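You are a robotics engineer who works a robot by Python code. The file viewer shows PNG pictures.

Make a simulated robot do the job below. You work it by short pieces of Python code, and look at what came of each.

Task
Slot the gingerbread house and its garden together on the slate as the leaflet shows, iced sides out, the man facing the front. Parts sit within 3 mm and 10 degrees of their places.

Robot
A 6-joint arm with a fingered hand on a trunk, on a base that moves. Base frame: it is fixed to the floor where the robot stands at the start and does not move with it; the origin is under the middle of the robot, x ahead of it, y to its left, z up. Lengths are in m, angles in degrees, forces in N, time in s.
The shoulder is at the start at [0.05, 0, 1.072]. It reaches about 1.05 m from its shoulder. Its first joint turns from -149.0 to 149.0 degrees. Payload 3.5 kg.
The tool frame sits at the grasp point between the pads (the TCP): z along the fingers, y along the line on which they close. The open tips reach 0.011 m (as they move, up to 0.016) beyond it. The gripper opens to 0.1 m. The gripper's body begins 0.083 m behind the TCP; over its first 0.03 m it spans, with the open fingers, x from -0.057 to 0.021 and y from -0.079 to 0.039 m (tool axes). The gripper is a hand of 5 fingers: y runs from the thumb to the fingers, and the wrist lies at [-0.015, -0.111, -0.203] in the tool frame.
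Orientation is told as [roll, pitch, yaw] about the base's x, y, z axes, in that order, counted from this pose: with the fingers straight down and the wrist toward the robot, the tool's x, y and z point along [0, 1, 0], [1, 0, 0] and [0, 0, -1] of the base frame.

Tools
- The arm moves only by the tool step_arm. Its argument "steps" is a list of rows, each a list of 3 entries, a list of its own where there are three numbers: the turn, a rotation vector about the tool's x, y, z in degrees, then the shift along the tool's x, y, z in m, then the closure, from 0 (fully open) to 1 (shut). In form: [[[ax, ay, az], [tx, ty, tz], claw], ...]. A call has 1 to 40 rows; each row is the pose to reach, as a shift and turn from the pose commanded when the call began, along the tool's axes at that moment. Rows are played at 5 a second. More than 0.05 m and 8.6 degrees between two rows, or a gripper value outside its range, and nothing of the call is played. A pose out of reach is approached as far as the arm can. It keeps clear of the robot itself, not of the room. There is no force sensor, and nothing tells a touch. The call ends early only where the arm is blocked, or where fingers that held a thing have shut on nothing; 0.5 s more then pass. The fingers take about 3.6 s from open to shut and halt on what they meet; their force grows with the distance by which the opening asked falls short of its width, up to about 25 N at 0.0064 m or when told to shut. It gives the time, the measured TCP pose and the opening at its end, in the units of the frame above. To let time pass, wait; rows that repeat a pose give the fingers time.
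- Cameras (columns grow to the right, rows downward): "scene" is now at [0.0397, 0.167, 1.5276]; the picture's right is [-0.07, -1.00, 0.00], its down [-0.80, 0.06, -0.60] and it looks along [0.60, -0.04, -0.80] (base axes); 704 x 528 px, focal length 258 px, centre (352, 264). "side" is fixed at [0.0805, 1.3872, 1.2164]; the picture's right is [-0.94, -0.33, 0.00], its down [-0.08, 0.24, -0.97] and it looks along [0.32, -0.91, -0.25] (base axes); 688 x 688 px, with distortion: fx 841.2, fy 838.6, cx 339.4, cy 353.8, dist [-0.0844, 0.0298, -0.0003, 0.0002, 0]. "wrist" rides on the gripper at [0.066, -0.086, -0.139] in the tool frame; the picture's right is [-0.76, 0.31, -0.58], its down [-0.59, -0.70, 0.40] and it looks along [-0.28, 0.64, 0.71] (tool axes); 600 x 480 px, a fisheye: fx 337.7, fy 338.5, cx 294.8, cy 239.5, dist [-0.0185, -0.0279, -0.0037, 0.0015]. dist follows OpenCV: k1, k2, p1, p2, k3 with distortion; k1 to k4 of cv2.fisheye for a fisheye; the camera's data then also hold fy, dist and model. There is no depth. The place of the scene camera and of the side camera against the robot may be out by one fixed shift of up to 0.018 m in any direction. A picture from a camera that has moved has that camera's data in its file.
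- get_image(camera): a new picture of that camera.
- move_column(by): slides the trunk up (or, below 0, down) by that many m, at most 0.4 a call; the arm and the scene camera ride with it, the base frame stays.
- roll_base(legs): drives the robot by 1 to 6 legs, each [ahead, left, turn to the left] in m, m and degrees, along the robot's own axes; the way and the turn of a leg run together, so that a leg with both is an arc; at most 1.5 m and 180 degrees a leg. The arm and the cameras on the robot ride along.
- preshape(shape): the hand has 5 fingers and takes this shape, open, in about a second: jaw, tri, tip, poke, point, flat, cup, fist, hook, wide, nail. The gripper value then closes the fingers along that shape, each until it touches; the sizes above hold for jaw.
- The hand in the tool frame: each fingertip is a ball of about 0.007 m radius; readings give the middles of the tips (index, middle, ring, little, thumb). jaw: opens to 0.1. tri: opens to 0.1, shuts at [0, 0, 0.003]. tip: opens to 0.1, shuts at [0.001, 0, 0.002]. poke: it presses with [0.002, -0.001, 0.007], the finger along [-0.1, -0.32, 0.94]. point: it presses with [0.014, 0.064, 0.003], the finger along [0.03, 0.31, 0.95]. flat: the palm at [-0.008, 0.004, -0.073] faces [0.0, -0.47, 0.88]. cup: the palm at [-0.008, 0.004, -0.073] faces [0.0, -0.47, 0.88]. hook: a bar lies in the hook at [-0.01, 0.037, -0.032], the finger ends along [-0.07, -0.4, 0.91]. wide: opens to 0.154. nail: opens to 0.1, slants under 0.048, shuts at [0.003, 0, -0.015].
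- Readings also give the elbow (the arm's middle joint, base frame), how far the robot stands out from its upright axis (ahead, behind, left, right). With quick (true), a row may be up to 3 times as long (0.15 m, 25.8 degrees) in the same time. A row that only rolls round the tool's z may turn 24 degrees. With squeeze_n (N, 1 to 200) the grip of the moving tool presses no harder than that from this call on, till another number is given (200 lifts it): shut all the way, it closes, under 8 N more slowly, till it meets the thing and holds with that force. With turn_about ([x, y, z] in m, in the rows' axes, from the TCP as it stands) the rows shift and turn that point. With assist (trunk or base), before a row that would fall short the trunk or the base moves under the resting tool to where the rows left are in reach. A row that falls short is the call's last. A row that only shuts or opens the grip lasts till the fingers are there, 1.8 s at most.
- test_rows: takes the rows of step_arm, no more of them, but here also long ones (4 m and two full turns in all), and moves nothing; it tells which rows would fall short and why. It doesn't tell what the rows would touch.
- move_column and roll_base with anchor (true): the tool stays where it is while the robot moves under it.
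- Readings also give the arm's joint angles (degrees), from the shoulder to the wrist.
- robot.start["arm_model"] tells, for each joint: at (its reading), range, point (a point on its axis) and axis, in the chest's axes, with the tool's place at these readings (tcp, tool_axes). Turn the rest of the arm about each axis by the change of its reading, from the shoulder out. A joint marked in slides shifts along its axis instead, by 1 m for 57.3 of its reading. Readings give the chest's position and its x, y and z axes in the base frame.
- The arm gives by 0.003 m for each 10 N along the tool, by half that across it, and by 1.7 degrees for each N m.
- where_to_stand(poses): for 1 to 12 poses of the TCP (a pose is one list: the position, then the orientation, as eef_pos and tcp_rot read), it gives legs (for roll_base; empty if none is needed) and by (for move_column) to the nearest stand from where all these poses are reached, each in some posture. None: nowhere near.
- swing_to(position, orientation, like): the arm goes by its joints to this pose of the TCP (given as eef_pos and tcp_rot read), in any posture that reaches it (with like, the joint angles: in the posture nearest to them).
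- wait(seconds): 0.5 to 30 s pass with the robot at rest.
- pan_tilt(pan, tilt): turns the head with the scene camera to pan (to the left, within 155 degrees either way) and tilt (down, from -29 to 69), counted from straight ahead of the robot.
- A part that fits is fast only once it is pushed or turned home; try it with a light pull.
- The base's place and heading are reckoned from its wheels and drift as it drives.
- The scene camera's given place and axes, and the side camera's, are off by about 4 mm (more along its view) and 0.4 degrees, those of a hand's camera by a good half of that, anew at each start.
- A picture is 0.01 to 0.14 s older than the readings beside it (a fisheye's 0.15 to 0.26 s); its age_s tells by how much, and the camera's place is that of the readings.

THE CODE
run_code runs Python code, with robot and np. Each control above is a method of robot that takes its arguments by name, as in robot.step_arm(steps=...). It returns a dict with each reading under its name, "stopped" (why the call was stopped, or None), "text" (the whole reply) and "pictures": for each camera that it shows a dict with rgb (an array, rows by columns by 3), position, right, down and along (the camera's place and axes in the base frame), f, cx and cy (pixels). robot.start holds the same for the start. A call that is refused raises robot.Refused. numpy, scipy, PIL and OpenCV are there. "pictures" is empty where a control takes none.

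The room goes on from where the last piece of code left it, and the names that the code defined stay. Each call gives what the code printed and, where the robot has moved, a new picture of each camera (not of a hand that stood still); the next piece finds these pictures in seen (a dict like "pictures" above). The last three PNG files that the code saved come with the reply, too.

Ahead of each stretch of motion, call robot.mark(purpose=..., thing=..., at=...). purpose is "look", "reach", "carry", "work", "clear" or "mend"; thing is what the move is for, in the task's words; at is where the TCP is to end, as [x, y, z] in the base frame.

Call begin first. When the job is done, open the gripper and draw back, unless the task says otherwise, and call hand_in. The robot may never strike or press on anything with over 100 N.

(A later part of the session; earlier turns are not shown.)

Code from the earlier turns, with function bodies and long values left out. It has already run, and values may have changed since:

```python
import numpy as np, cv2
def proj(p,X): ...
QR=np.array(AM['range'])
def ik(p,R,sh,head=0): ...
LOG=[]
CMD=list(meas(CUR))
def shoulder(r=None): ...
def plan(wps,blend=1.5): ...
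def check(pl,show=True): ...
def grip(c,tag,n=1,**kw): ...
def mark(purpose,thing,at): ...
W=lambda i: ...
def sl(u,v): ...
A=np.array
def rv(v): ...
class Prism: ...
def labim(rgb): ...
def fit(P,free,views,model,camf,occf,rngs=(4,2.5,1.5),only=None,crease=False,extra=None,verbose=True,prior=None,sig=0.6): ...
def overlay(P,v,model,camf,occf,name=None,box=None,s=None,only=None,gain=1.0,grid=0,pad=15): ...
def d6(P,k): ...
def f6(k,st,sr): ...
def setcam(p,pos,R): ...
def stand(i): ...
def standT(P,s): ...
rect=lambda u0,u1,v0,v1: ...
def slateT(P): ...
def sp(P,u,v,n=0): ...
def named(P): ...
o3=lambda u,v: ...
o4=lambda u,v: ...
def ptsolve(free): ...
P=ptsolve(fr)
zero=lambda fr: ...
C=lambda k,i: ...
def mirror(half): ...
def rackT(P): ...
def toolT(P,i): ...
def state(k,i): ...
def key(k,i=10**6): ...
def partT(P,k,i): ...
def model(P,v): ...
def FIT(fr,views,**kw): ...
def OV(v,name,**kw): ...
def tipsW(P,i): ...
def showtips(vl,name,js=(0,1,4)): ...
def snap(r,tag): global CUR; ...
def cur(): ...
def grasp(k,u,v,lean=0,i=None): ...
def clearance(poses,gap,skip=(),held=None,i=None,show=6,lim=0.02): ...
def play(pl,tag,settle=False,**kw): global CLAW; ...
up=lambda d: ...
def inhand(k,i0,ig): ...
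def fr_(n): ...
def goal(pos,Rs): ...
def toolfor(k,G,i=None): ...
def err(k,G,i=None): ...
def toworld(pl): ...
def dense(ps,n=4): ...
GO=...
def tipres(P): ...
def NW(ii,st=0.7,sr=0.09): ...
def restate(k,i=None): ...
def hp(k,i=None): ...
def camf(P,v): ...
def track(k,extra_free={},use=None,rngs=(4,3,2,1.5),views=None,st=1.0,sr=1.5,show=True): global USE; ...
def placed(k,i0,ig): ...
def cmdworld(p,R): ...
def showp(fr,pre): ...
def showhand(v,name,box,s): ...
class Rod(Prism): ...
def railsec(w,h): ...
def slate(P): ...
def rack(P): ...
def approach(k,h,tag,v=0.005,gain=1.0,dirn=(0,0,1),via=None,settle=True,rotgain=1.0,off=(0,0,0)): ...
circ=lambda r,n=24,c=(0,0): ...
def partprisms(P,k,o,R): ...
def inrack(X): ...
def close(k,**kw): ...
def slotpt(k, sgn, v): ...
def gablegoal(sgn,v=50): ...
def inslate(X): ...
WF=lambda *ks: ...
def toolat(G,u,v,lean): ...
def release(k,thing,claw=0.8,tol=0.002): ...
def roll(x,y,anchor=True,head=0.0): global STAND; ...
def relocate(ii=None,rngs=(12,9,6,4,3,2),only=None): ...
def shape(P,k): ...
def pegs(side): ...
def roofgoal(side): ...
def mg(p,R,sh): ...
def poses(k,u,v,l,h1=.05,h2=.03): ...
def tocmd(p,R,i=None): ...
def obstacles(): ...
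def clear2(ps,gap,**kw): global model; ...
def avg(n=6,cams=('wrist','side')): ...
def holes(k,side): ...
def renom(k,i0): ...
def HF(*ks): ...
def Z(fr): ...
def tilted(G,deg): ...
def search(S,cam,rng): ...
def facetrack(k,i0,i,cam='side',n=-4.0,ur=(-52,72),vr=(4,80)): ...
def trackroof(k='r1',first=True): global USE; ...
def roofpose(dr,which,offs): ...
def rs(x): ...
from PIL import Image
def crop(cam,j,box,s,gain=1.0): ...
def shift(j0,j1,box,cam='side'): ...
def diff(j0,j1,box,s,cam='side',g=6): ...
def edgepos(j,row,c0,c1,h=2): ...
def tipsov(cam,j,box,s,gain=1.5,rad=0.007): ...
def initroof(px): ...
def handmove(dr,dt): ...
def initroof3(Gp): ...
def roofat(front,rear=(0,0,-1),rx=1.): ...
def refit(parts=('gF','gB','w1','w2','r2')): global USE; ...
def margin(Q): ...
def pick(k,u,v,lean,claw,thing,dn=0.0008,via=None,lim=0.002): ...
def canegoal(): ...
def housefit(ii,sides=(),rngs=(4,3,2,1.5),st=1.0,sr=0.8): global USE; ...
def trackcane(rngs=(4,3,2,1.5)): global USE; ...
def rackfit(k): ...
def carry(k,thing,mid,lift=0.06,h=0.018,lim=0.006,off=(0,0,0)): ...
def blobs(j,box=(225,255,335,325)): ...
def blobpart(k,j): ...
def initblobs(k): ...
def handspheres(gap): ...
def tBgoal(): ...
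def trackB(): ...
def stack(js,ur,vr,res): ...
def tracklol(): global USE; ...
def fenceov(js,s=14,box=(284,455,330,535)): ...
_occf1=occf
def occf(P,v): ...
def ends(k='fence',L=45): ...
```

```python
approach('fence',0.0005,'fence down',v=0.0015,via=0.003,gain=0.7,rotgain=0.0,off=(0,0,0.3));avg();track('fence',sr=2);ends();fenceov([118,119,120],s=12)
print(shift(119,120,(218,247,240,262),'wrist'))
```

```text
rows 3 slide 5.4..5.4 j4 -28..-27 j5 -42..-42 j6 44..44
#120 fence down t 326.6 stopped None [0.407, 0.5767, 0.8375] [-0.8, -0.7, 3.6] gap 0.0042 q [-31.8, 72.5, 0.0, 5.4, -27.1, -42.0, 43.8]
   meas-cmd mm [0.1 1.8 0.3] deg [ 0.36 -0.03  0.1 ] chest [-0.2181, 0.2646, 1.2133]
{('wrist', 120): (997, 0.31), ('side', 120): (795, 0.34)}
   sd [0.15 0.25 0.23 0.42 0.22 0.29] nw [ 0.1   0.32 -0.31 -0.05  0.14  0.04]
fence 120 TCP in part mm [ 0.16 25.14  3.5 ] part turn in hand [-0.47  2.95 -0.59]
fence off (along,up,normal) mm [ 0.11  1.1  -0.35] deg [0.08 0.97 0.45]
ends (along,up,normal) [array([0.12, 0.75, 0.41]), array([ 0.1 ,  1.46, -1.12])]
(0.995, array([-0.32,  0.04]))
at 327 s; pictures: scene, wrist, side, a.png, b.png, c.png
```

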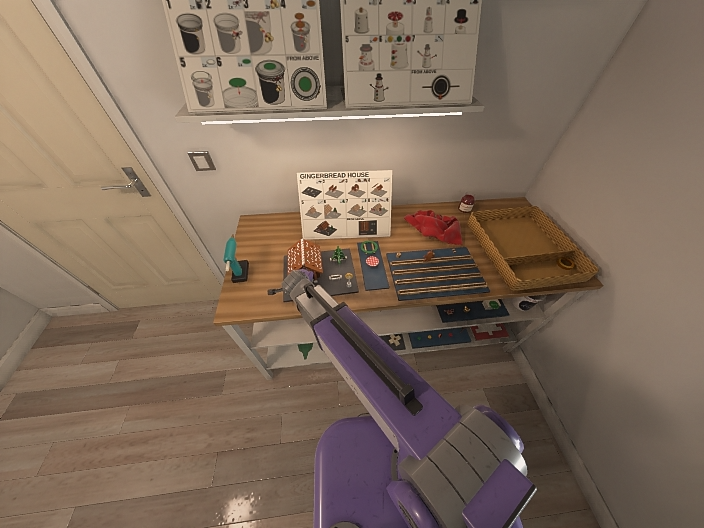

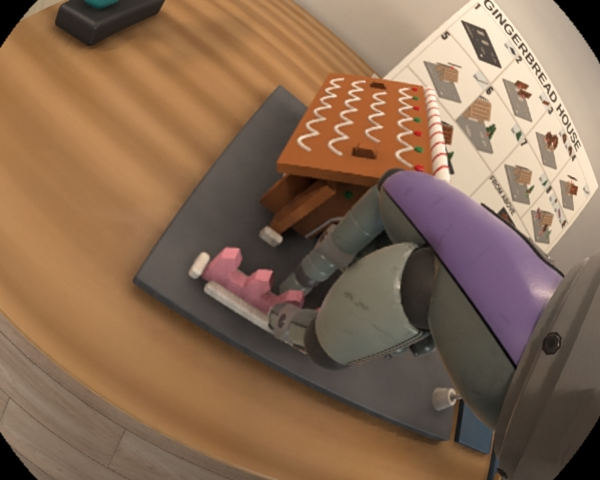

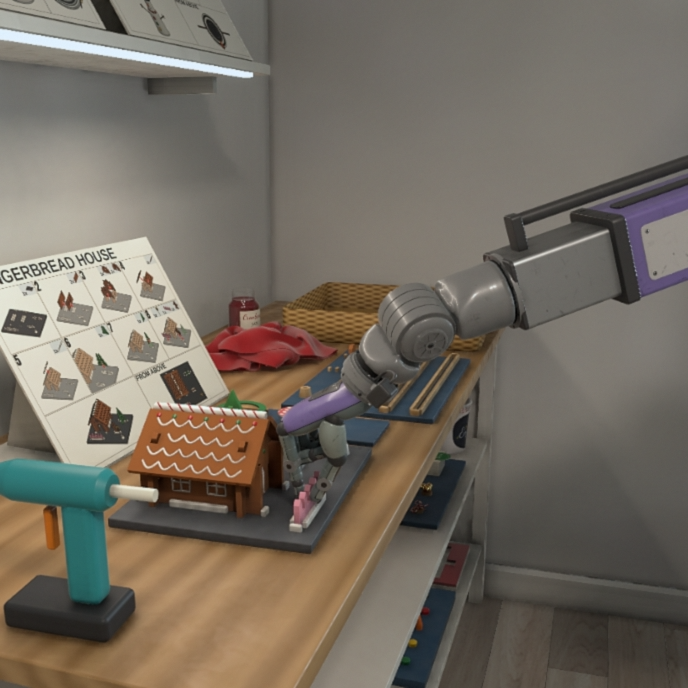

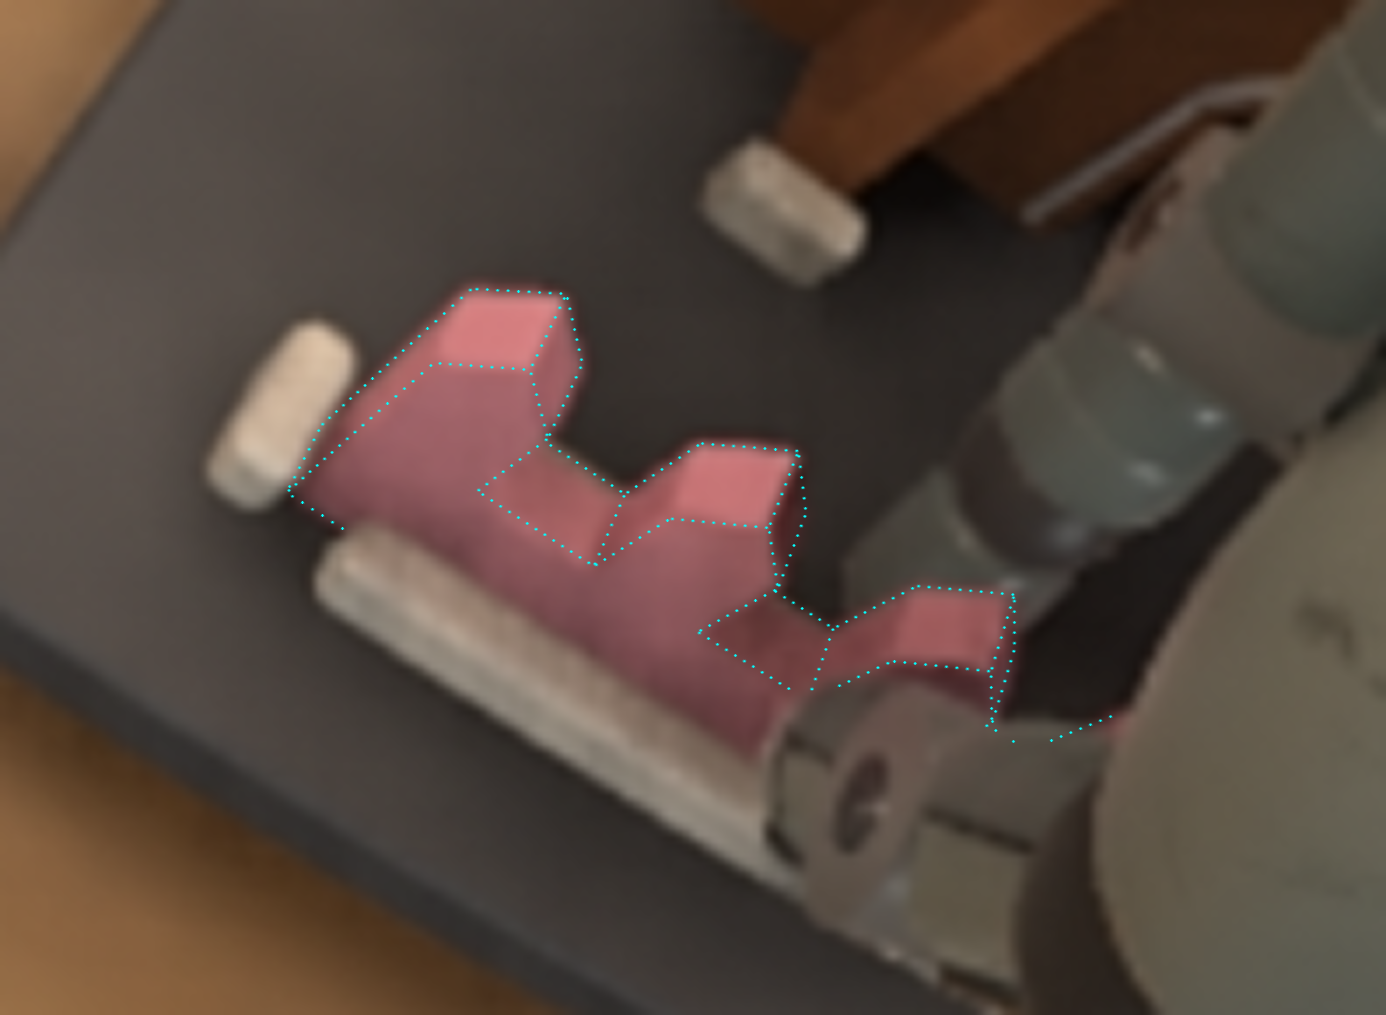

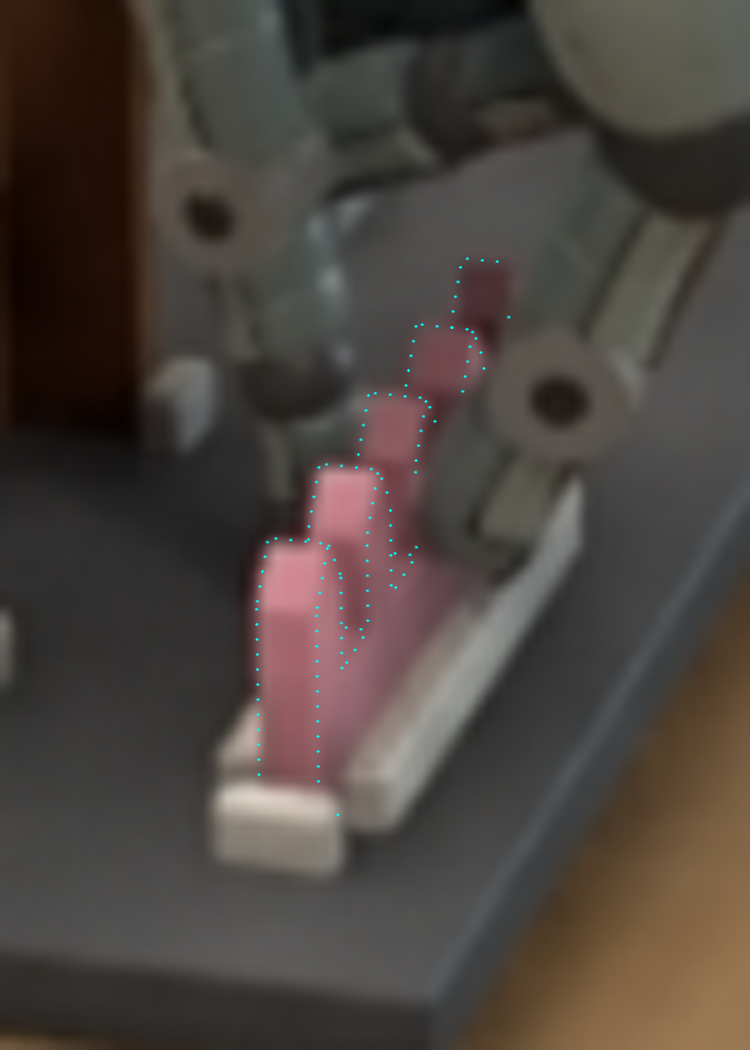

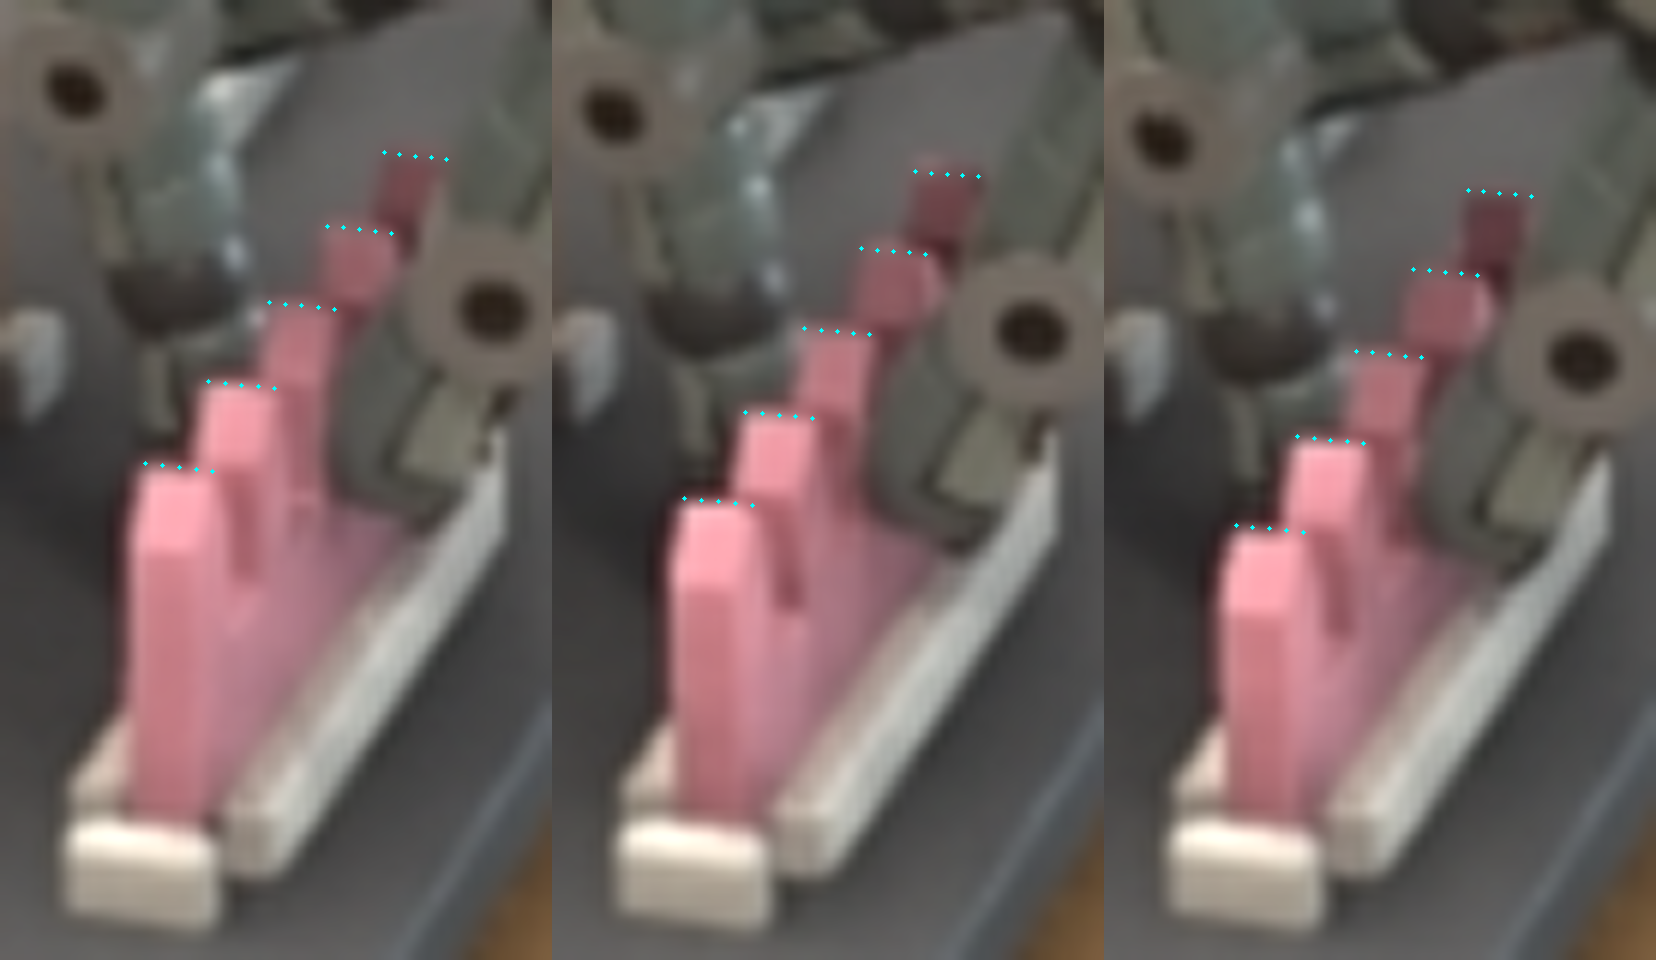

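```python
mark('clear','fence',CMD[0]+up(0.05)); ig=cur()
grip(0.78,'release fence',settle=True); avg(); placed('fence',cur(),ig); track('fence',sr=2);ends();fenceov([119,120,121],s=12)
```

```text
rows 1 slide 5.4..5.4 j4 -28..-28 j5 -42..-42 j6 44..44
#121 release fence t 328.8 stopped None [0.4071, 0.5767, 0.8375] [-0.8, -0.7, 3.6] gap 0.0216 q [-31.8, 72.5, 0.0, 5.4, -27.0, -42.0, 43.8]
   meas-cmd mm [0.2 1.8 0.3] deg [ 0.36 -0.03  0.1 ] chest [-0.2181, 0.2646, 1.2133]
   tips [[0.0007, 0.018, 0.0041], [-0.0089, -0.0114, -0.0319], [-0.0233, -0.0172, -0.0412], [-0.0331, -0.0164, -0.0494], [-0.0006, -0.0194, 0.0031]]
{('wrist', 121): (941, 0.29), ('side', 121): (799, 0.34)}
   sd [0.16 0.24 0.23 0.48 0.18 0.29] nw [-0.04  0.3  -0.31 -0.05  0.13  0.05]
fence 121 TCP in part mm [-0.25 26.07  2.78] part turn in hand [ 0.08  2.09 -1.41]
fence off (along,up,normal) mm [0.21 0.22 0.09] deg [ 0.66  0.13 -0.36]
ends (along,up,normal) [array([0.21, 0.5 , 0.19]), array([ 0.21, -0.07, -0.01])]
at 329 s; pictures: scene, wrist, side, a.png, b.png, c.png
```

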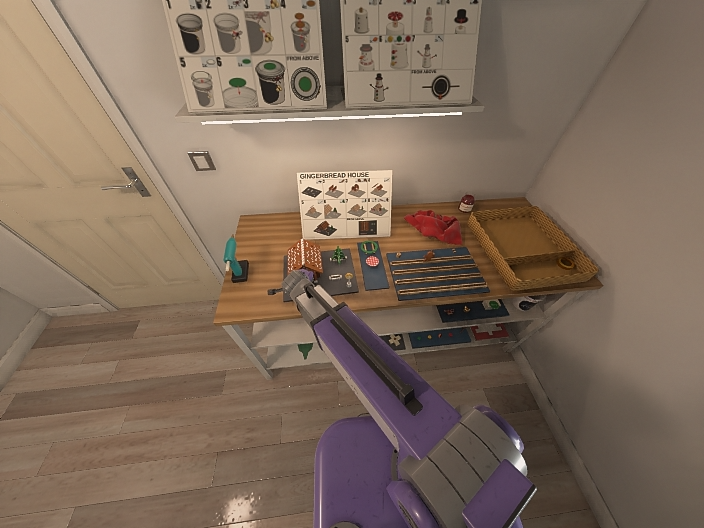

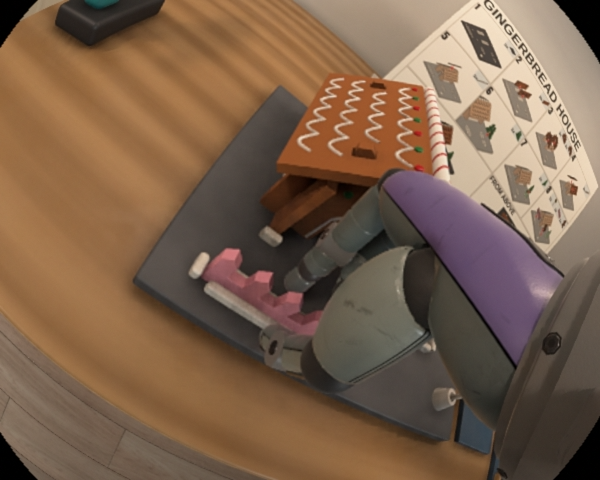

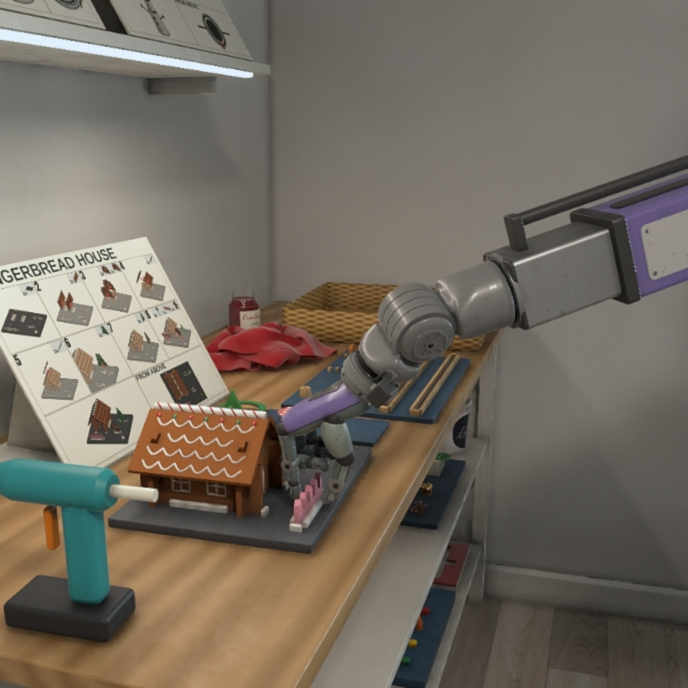

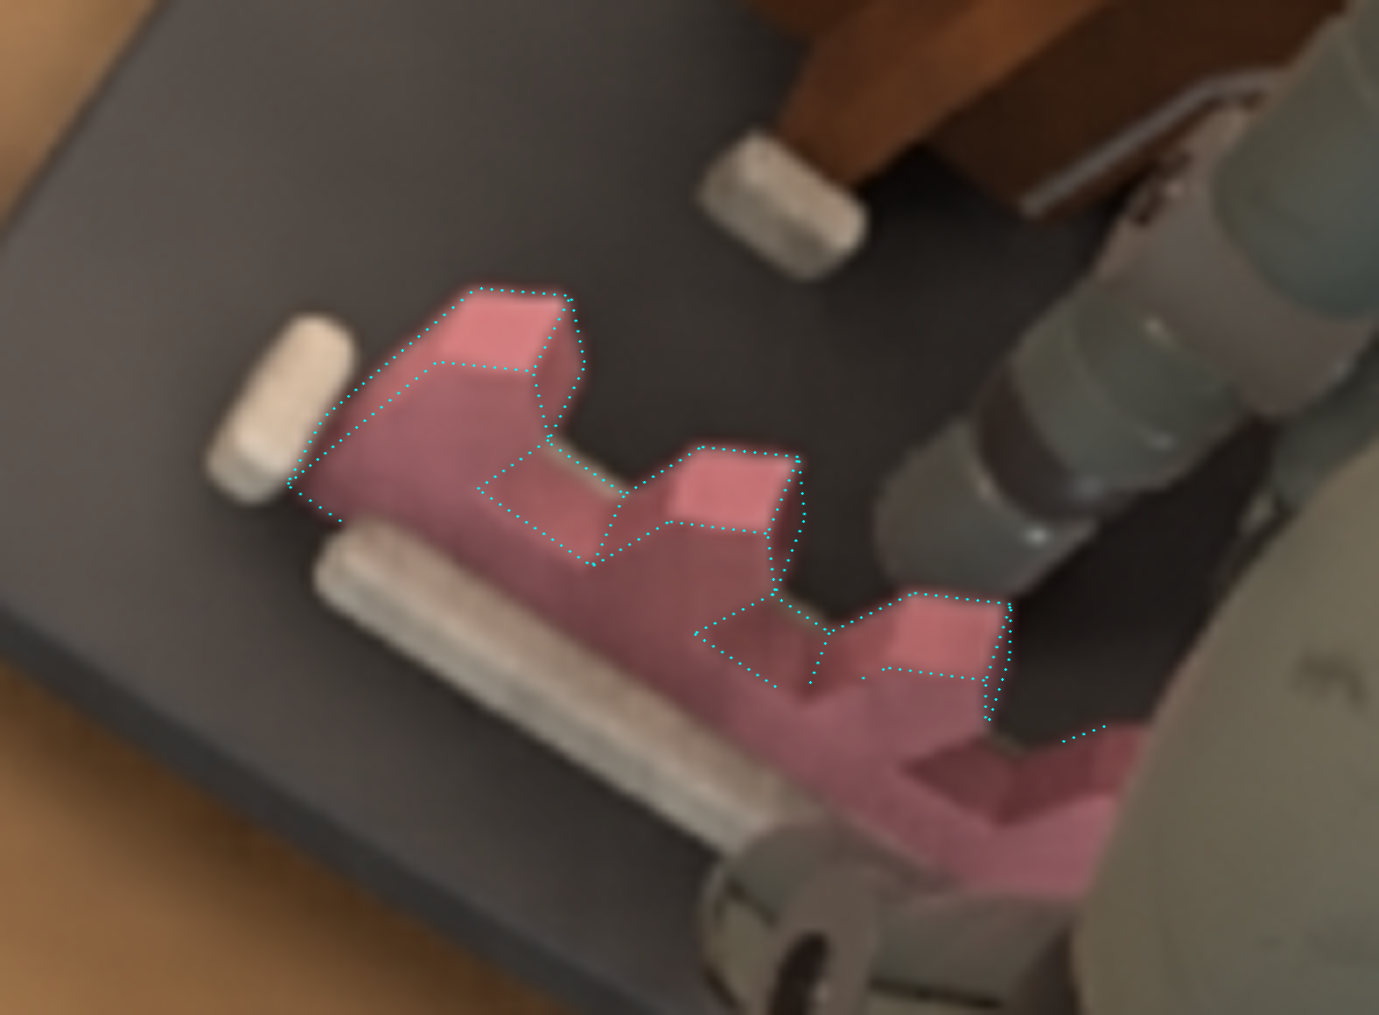

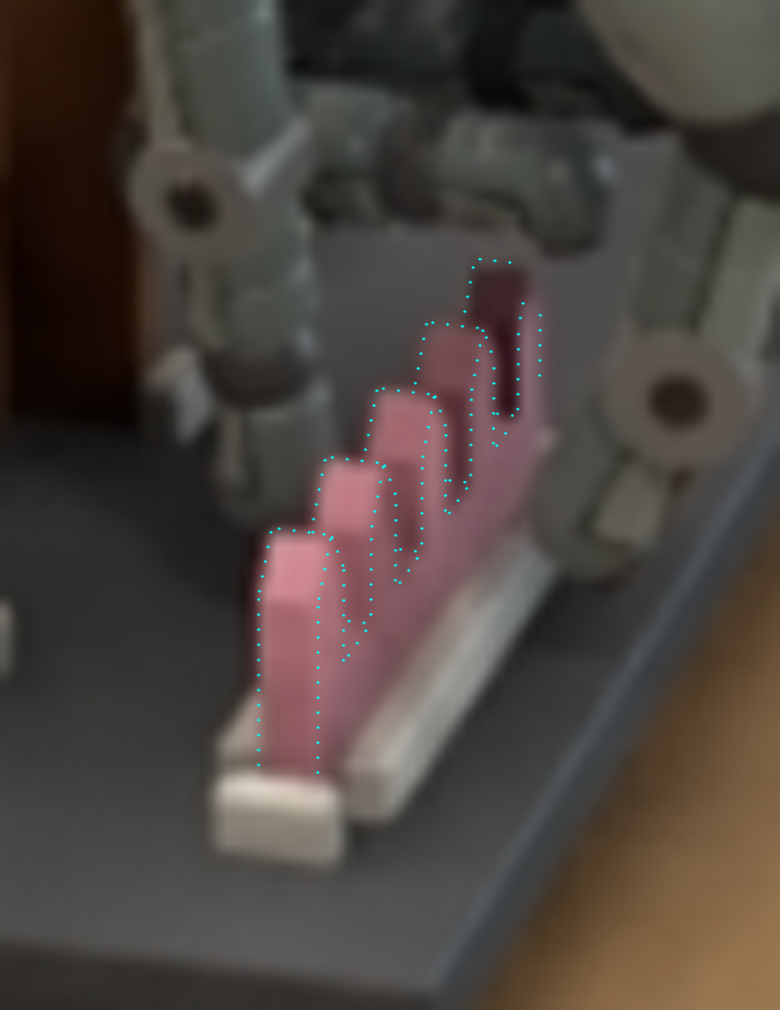

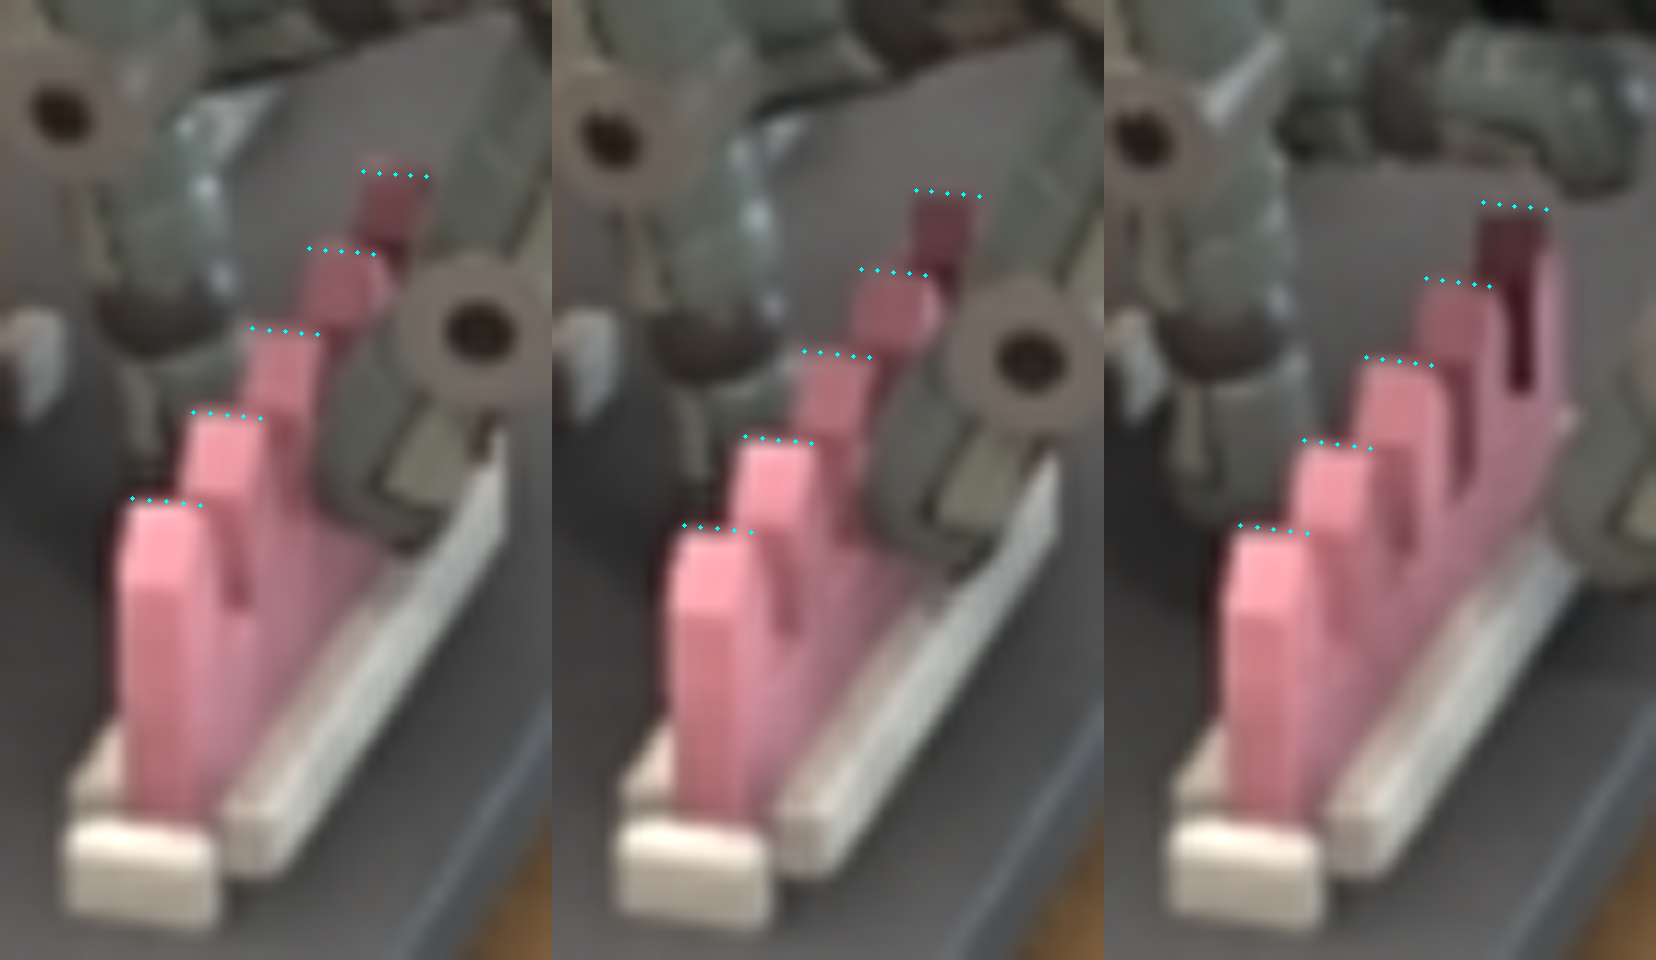

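```python
print(QR)
sh0,h0=shoulder();b0=A(CUR['robot x, y, heading'][:2])
G=GO['man']();print(G)
for st in[(-0.10,-0.03),(-0.07,0.0),(-0.05,0.02),(-0.12,0.0),(-0.15,0.03),(-0.18,0.1)]:
    sh=sh0+np.r_[A(st)-b0,0]
    for lean in(15,20,25,30):
        pg,Rgp=grasp('man',0.5,55,lean);pw,Rw=toolat(G,0.5,55,lean)
        q=[ik(*tocmd(p+up(d),R),sh,h0)[3:] for p,R in((pg,Rgp),(pw,Rw)) for d in(0,0.1)]
        print(st,lean,*[np.round(x,0) for x in q])
for lean in(15,20,25,30):
    pw,Rw=toolat(G,0.5,55,lean);print(lean);clear2([(pw,Rw),(pw+up(.03),Rw)],0.025,lim=0.05,skip=('man',));clear2([grasp('man',0.5,55,lean)],0.025,lim=0.05)
```

```text
[[-147.  147.]
 [  38.  138.]
 [   0.    0.]
 [   0.   19.]
 [-164.  164.]
 [-115.  115.]
 [-172.  172.]]
(array([0.4802, 0.4351, 0.812 ]), array([[-0.0901,  0.    ,  0.9959],
       [ 0.9959,  0.    ,  0.0901],
       [ 0.    ,  1.    ,  0.    ]]))
(-0.1, -0.03) 15 [  2. -28. -40.  20.] [  1. -23. -50.  13.] [  18.   29. -106. -154.] [  17.   31. -112. -150.]
(-0.1, -0.03) 20 [  2. -35. -43.  24.] [  1. -29. -52.  16.] [  18.   33. -104. -157.] [  17.   34. -110. -153.]
(-0.1, -0.03) 25 [  3. -41. -45.  27.] [  1. -35. -54.  18.] [  17.   36. -103. -161.] [  17.   37. -109. -156.]
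(-0.1, -0.03) 30 [  3. -47. -48.  30.] [  2. -41. -55.  20.] [  17.   39. -102. -164.] [  16.   41. -108. -159.]
(-0.07, 0.0) 15 [  0. -26. -38.  17.] [ -1. -21. -49.  10.] [  16.   29. -106. -155.] [  15.   30. -112. -151.]
(-0.07, 0.0) 20 [  0. -34. -40.  22.] [ -1. -28. -50.  13.] [  15.   32. -104. -158.] [  15.   34. -111. -154.]
(-0.07, 0.0) 25 [  1. -41. -42.  26.] [ -1. -34. -52.  16.] [  15.   36. -103. -162.] [  14.   37. -109. -157.]
(-0.07, 0.0) 30 [  1. -47. -45.  29.] [ -0. -40. -53.  18.] [  15.   39. -102. -165.] [  14.   40. -108. -160.]
(-0.05, 0.02) 15 [ -1. -25. -36.  14.] [ -2. -20. -48.   7.] [  14.   29. -105. -156.] [  13.   30. -112. -152.]
(-0.05, 0.02) 20 [ -1. -33. -38.  20.] [ -2. -27. -49.  11.] [  14.   32. -104. -159.] [  13.   33. -111. -154.]
(-0.05, 0.02) 25 [ -1. -41. -41.  24.] [ -2. -33. -50.  14.] [  13.   35. -103. -162.] [  13.   37. -109. -158.]
(-0.05, 0.02) 30 [ -0. -47. -43.  28.] [ -2. -40. -52.  17.] [  13.   39. -102. -166.] [  12.   40. -108. -161.]
(-0.12, 0.0) 15 [  3. -25. -39.  15.] [  2. -20. -49.   9.] [  18.   28. -107. -157.] [  17.   30. -113. -153.]
(-0.12, 0.0) 20 [  3. -32. -41.  19.] [  2. -27. -50.  12.] [  18.   32. -106. -160.] [  17.   33. -112. -156.]
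(-0.12, 0.0) 25 [  3. -39. -43.  23.] [  2. -33. -52.  14.] [  17.   35. -105. -163.] [  17.   36. -111. -158.]
(-0.12, 0.0) 30 [  4. -46. -45.  26.] [  2. -39. -53.  16.] [  17.   38. -104. -166.] [  16.   40. -110. -161.]
(-0.15, 0.03) 15 [  4. -21. -39.   9.] [  3. -18. -48.   4.] [  19.   27. -109. -159.] [  18.   28. -115. -156.]
(-0.15, 0.03) 20 [  4. -29. -40.  14.] [  3. -24. -49.   7.] [  18.   30. -107. -162.] [  18.   32. -114. -158.]
(-0.15, 0.03) 25 [  5. -37. -41.  18.] [  3. -31. -50.  10.] [  18.   34. -107. -165.] [  17.   35. -112. -161.]
(-0.15, 0.03) 30 [  5. -43. -43.  21.] [  4. -37. -51.  12.] [  18.   37. -106. -169.] [  17.   39. -112. -164.]
(-0.18, 0.1) 15 [  6. -14. -37.  -2.] [  5. -12. -47.  -6.] [  19.   24. -111. -164.] [  18.   26. -117. -161.]
(-0.18, 0.1) 20 [  6. -23. -37.   3.] [  5. -19. -46.  -2.] [  18.   28. -110. -167.] [  18.   29. -116. -164.]
(-0.18, 0.1) 25 [  6. -31. -38.   8.] [  5. -26. -47.   1.] [  18.   31. -109. -170.] [  17.   33. -116. -166.]
(-0.18, 0.1) 30 [  6. -39. -39.  12.] [  5. -33. -47.   4.] [  18.   35. -109. -173.] [  17.   36. -115. -169.]
15
clearance mm: ['finger-lol 24.8 @0', 'thumb-S 37.0 @0', 'finger-S 37.7 @0', 'rest-lol 38.3 @0', 'thumb-r2 40.0 @0', 'finger-r2 44.3 @0']
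clearance mm: ['thumb-man 8.1 @0', 'finger-man 8.8 @0', 'rest-man 12.1 @0', 'thumb-K 35.3 @0', 'finger-K 35.8 @0']
20
clearance mm: ['finger-lol 22.2 @0', 'rest-lol 35.5 @0', 'thumb-S 37.1 @0', 'finger-S 37.7 @0', 'thumb-r2 39.7 @0', 'finger-r2 44.0 @0']
clearance mm: ['thumb-man 8.1 @0', 'finger-man 8.8 @0', 'rest-man 12.1 @0', 'thumb-K 35.4 @0', 'finger-K 35.8 @0']
25
clearance mm: ['finger-lol 19.6 @0', 'rest-lol 32.6 @0', 'thumb-S 37.2 @0', 'finger-S 37.7 @0', 'thumb-r2 39.5 @0', 'finger-r2 43.7 @0']
clearance mm: ['thumb-man 8.1 @0', 'finger-man 8.8 @0', 'rest-man 11.9 @0', 'thumb-K 35.5 @0', 'finger-K 35.8 @0']
30
clearance mm: ['finger-lol 16.9 @0', 'rest-lol 29.6 @0', 'thumb-S 37.3 @0', 'finger-S 37.7 @0', 'thumb-r2 39.3 @0', 'finger-r2 43.5 @0']
clearance mm: ['thumb-man 8.1 @0', 'finger-man 8.8 @0', 'rest-man 11.6 @0', 'thumb-K 35.6 @0', 'finger-K 35.9 @0']
at 329 s; pictures: none, as the robot has not moved
```

```python
p0=CMD[0].copy();pe=A([0.395,0.555,0.96])
pl=plan([(p0+up(.02),None,0.012),(p0+up(.05)+[-0.004,0,0],None,0.025),(pe,None,0.04)],1.8);assert check(pl)
W=toworld(pl);c=clear2(dense(W),0.022,lim=0.04);assert min(v[0] for v in c.values())>0.003
d=np.r_[A([-0.10,-0.03])-b0,0];c=clear2([(W[-1][0]+d*t,W[-1][1]) for t in np.linspace(0,1,30)],0.022,lim=0.09);assert min(v[0] for v in c.values())>0.03
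mark('clear','fence',W[-1][0]);play(pl,'clear of fence')
mark('reach','gingerbread man',W[-1][0]+d);roll(-0.10,-0.03,anchor=False)
```

```text
rows 7 slide 2.8..5.4 j4 -27..-22 j5 -53..-42 j6 36..44
clearance mm: ['finger-fence 4.6 @0', 'thumb-fence 9.3 @3', 'finger-S 12.2 @0', 'thumb-S 13.9 @0', 'rest-r1 14.9 @0', 'rest-fence 16.1 @0']
clearance mm: ['finger-r2 55.5 @2', 'finger-cane 56.5 @2', 'finger-r1 58.0 @1', 'thumb-lol 61.1 @16', 'finger-gF 71.0 @2', 'finger-lol 72.0 @15']
rows 7 slide 2.8..5.4 j4 -27..-22 j5 -53..-42 j6 36..44
#122 clear of fence t 330.6 stopped None [0.3939, 0.5556, 0.9627] [-0.8, -0.7, 3.6] gap 0.0216 q [-30.5, 84.8, 0.0, 2.7, -21.5, -52.6, 35.3]
   meas-cmd mm [-1.1  0.6  2.7] deg [ 0.36 -0.03  0.1 ] chest [-0.2182, 0.2645, 1.2133]
#123 stand5 t 333.0 stopped None [0.5129, 0.2626, 0.962] [-0.9, -0.6, 3.9] gap 0.0216 q [-30.5, 84.8, 0.0, 2.8, -21.6, -52.6, 35.4]
[-0.101, -0.0316, 0.7] [-0.0994, -0.0292, 1.2122] [-0.708, 0.002]
at 333 s; pictures: scene, wrist, side
```

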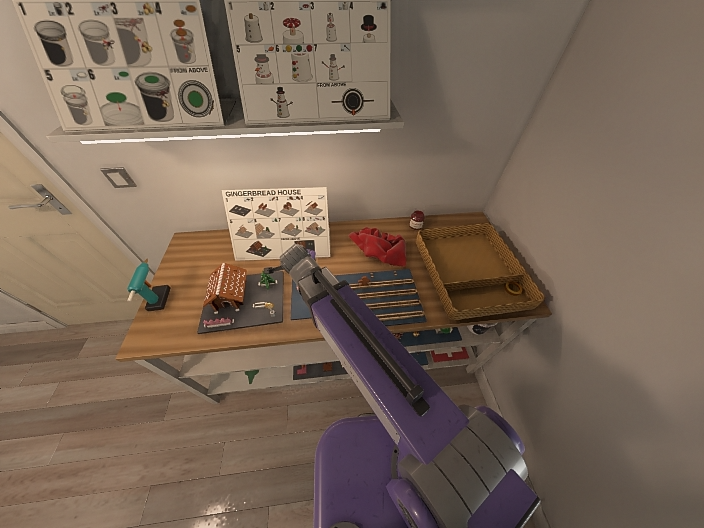

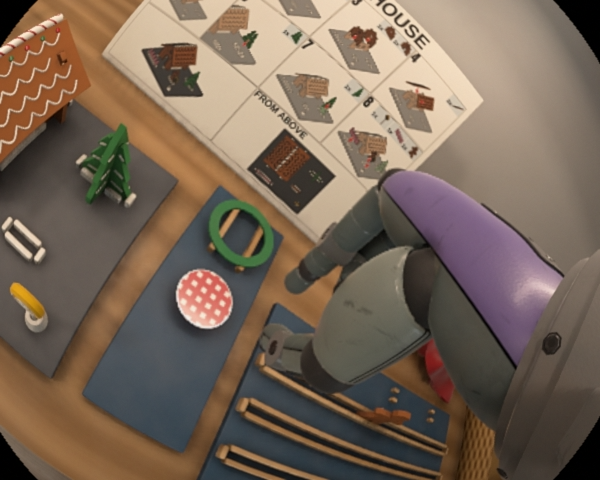

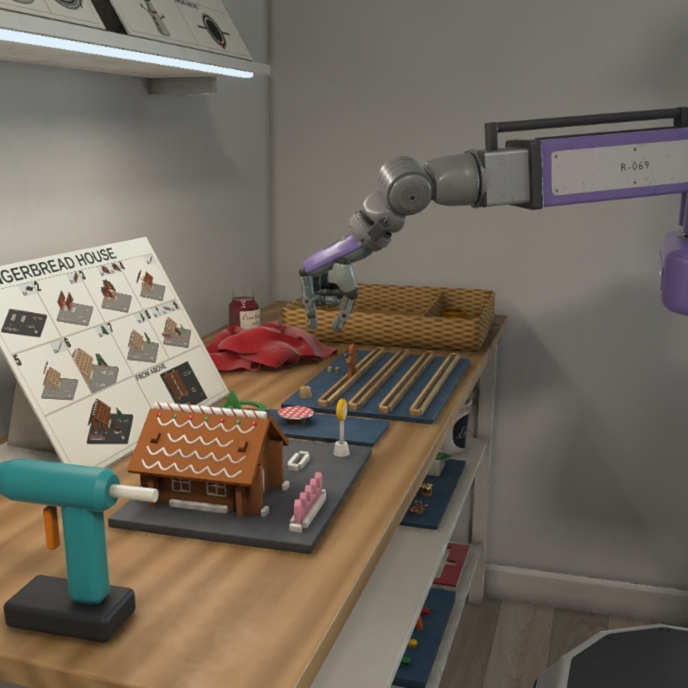

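```python
for c in('wrist','side'):
    CUR['pictures'][c]['rgb']=np.round(np.mean([robot.get_image(camera=c)['pictures'][c]['rgb'] for i in range(6)],0)).astype(np.uint8)
relocate();OV(('wrist',cur()),'a.png',box=(0,0,480,480),s=2.5,gain=1.3)
Image.fromarray(crop('wrist',cur(),(120,20,440,220),4.5,1.1)).save('b.png')
```

```text
Traceback (most recent call last):
  File "code18", line 61, in FIT
    pri=zero(fr);pri.update(kw.pop('prior',{}));return fit(P,fr,views,model,camf,occf,prior=pri,**kw)
                                                       ~~~^^^^^^^^^^^^^^^^^^^^^^^^^^^^^^^^^^^^^^^^^^^
  File "code165", line 3, in occf
    f=_occf1(P,v)
  File "code134", line 4, in occf
    o,R=toolT(P,v[1]);M=HT if LOG[v[1]]['finger_gap']<0.011 else HTo
        ~~~~~^^^^^^^^
  File "code18", line 41, in toolT
    p=W(i);ts,Rs=standT(P,stand(i));tn,Rn=d6(P,'nw%d'%i);R=Rs@Rn@camR(p)@CTR.T
TypeError: 'list' object is not callable
at 333 s; pictures: none, as the robot has not moved
```

```python
import linecache
W=lambda i:LOG[i]['pictures']['wrist']
relocate();OV(('wrist',cur()),'a.png',box=(0,0,480,480),s=2,gain=1.3)
Image.fromarray(crop('wrist',cur(),(120,20,440,220),5,1.1)).save('b.png')
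```

```text
{('wrist', 123): (1577, 0.3)}
st5.x=-1.57(0.63)  st5.y=-5.93(0.62)  st5.rz=-0.45(0.08)  nw123.x=-0.03(0.60)  nw123.y=0.02(0.60)  nw123.z=-0.27(0.12)  nw123.rx=0.21(0.02)  nw123.ry=-0.19(0.04)  nw123.rz=0.00(0.08)
at 333 s; pictures: a.png, b.png
```

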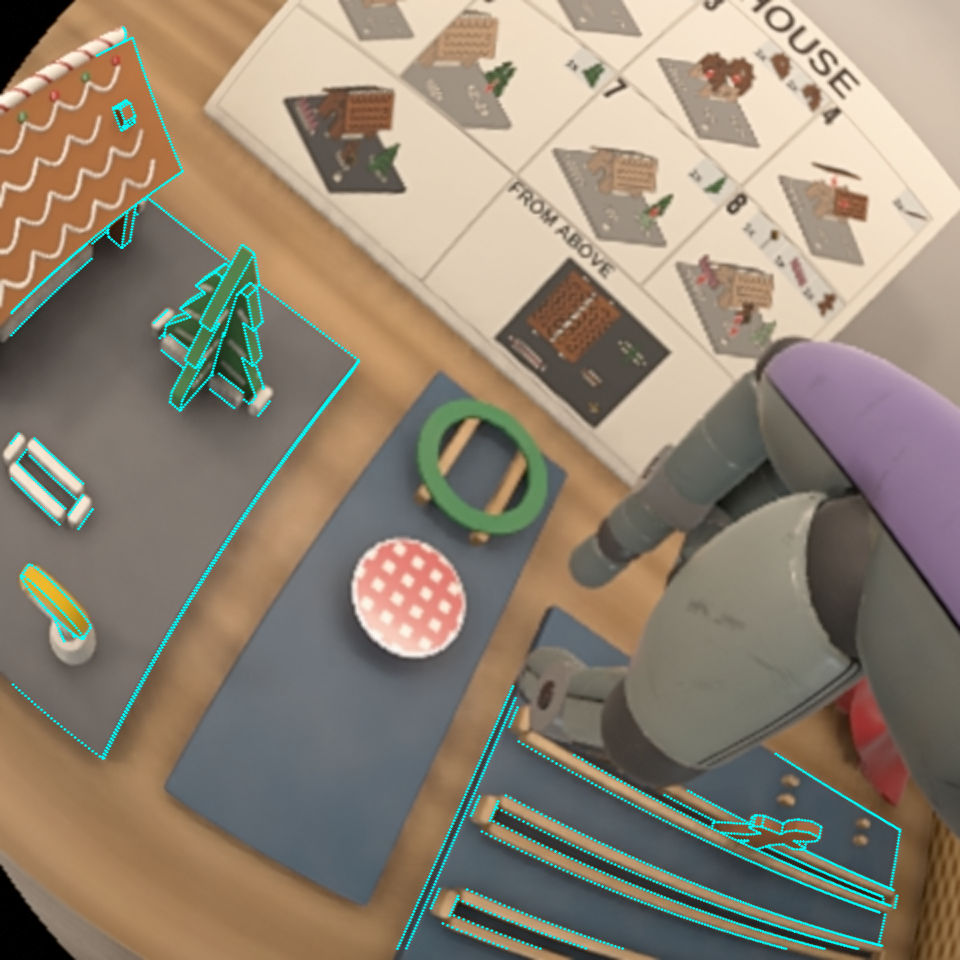

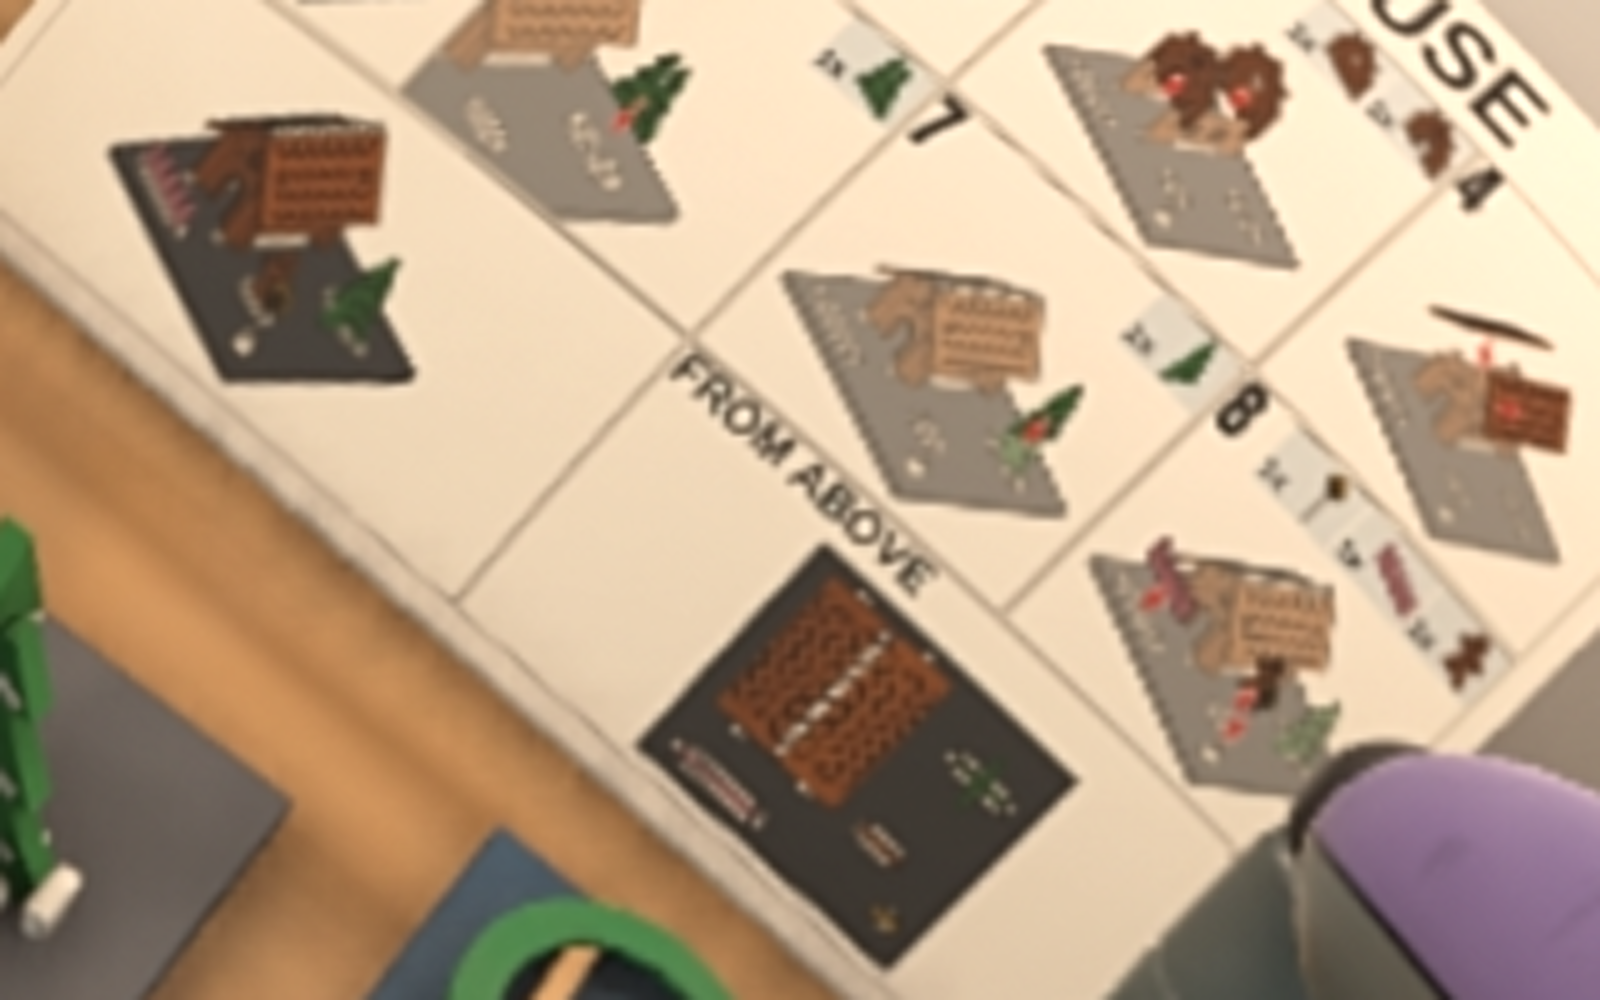

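```python
pr=model(P,('wrist',cur()));o_,R_=partT(P,'man',cur())
for nm,q_ in pr.items():
    if nm.startswith('man'):
        Vv=(q_.verts()-o_)@R_*1000;print(np.round(Vv[(Vv[:,2]>0)&(Vv[:,0]>=0)][:,:2],1).tolist())
pg,Rgp=grasp('man',0.0,57,20);p,R=tocmd(pg,Rgp);p0=CMD[0].copy();print(pg,np.round(R_.T@Rgp,2))
pl=plan([(p+up(.075)+[0,0.01,0],R,0.04),(p+up(.035),R,0.02)],1.8);assert check(pl)
cc=clear2(dense(toworld(pl)),0.025,lim=0.05);assert min(v[0] for v in cc.values())>0.01
mark('reach','gingerbread man',pg)
play(pl,'over man',settle=True);avg();rackfit('man')
```

```text
[[4.5, 0.0], [18.5, 0.0], [18.5, 4.0], [11.0, 23.0], [11.0, 33.0], [21.5, 33.0], [24.0, 37.5], [21.5, 42.0], [6.5, 44.5], [10.7, 51.0], [10.5, 58.0], [5.0, 63.5]]
[0.5453 0.0287 0.8672] [[-0.94 -0.    0.34]
 [-0.34  0.   -0.94]
 [ 0.   -1.    0.  ]]
rows 10 slide 1.6..2.7 j4 -31..-22 j5 -53..-46 j6 18..34
clearance mm: ['thumb-man 22.3 @36', 'finger-man 22.9 @36', 'rest-man 49.0 @36']
rows 10 slide 1.6..2.7 j4 -31..-22 j5 -53..-46 j6 18..34
#124 over man t 335.9 stopped None [0.55, 0.0357, 0.9016] [-20.0, 0.4, 2.9] gap 0.0216 q [-12.4, 77.1, 0.0, 1.8, -31.3, -45.9, 19.1]
   meas-cmd mm [-0.2  1.  -0.3] deg [-0.04  0.16 -0.15] chest [-0.0995, -0.0293, 1.2122]
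{('wrist', 124): (1818, 0.2)}
nw124.x=0.34(0.19)  nw124.y=-0.37(0.22)  nw124.z=-1.10(0.18)  nw124.rx=-0.03(0.04)  nw124.ry=-0.11(0.06)  nw124.rz=-0.33(0.02)  man@0.x=-0.31(0.19)  man@0.z=0.42(0.19)  man@0.rx=0.04(0.23)  man@0.ry=-0.05(0.29)
man 124 TCP in part mm [ 1.13 91.79  0.39] part turn in hand [  0.26   0.   -20.15]
at 336 s; pictures: scene, wrist, side, a.png
```

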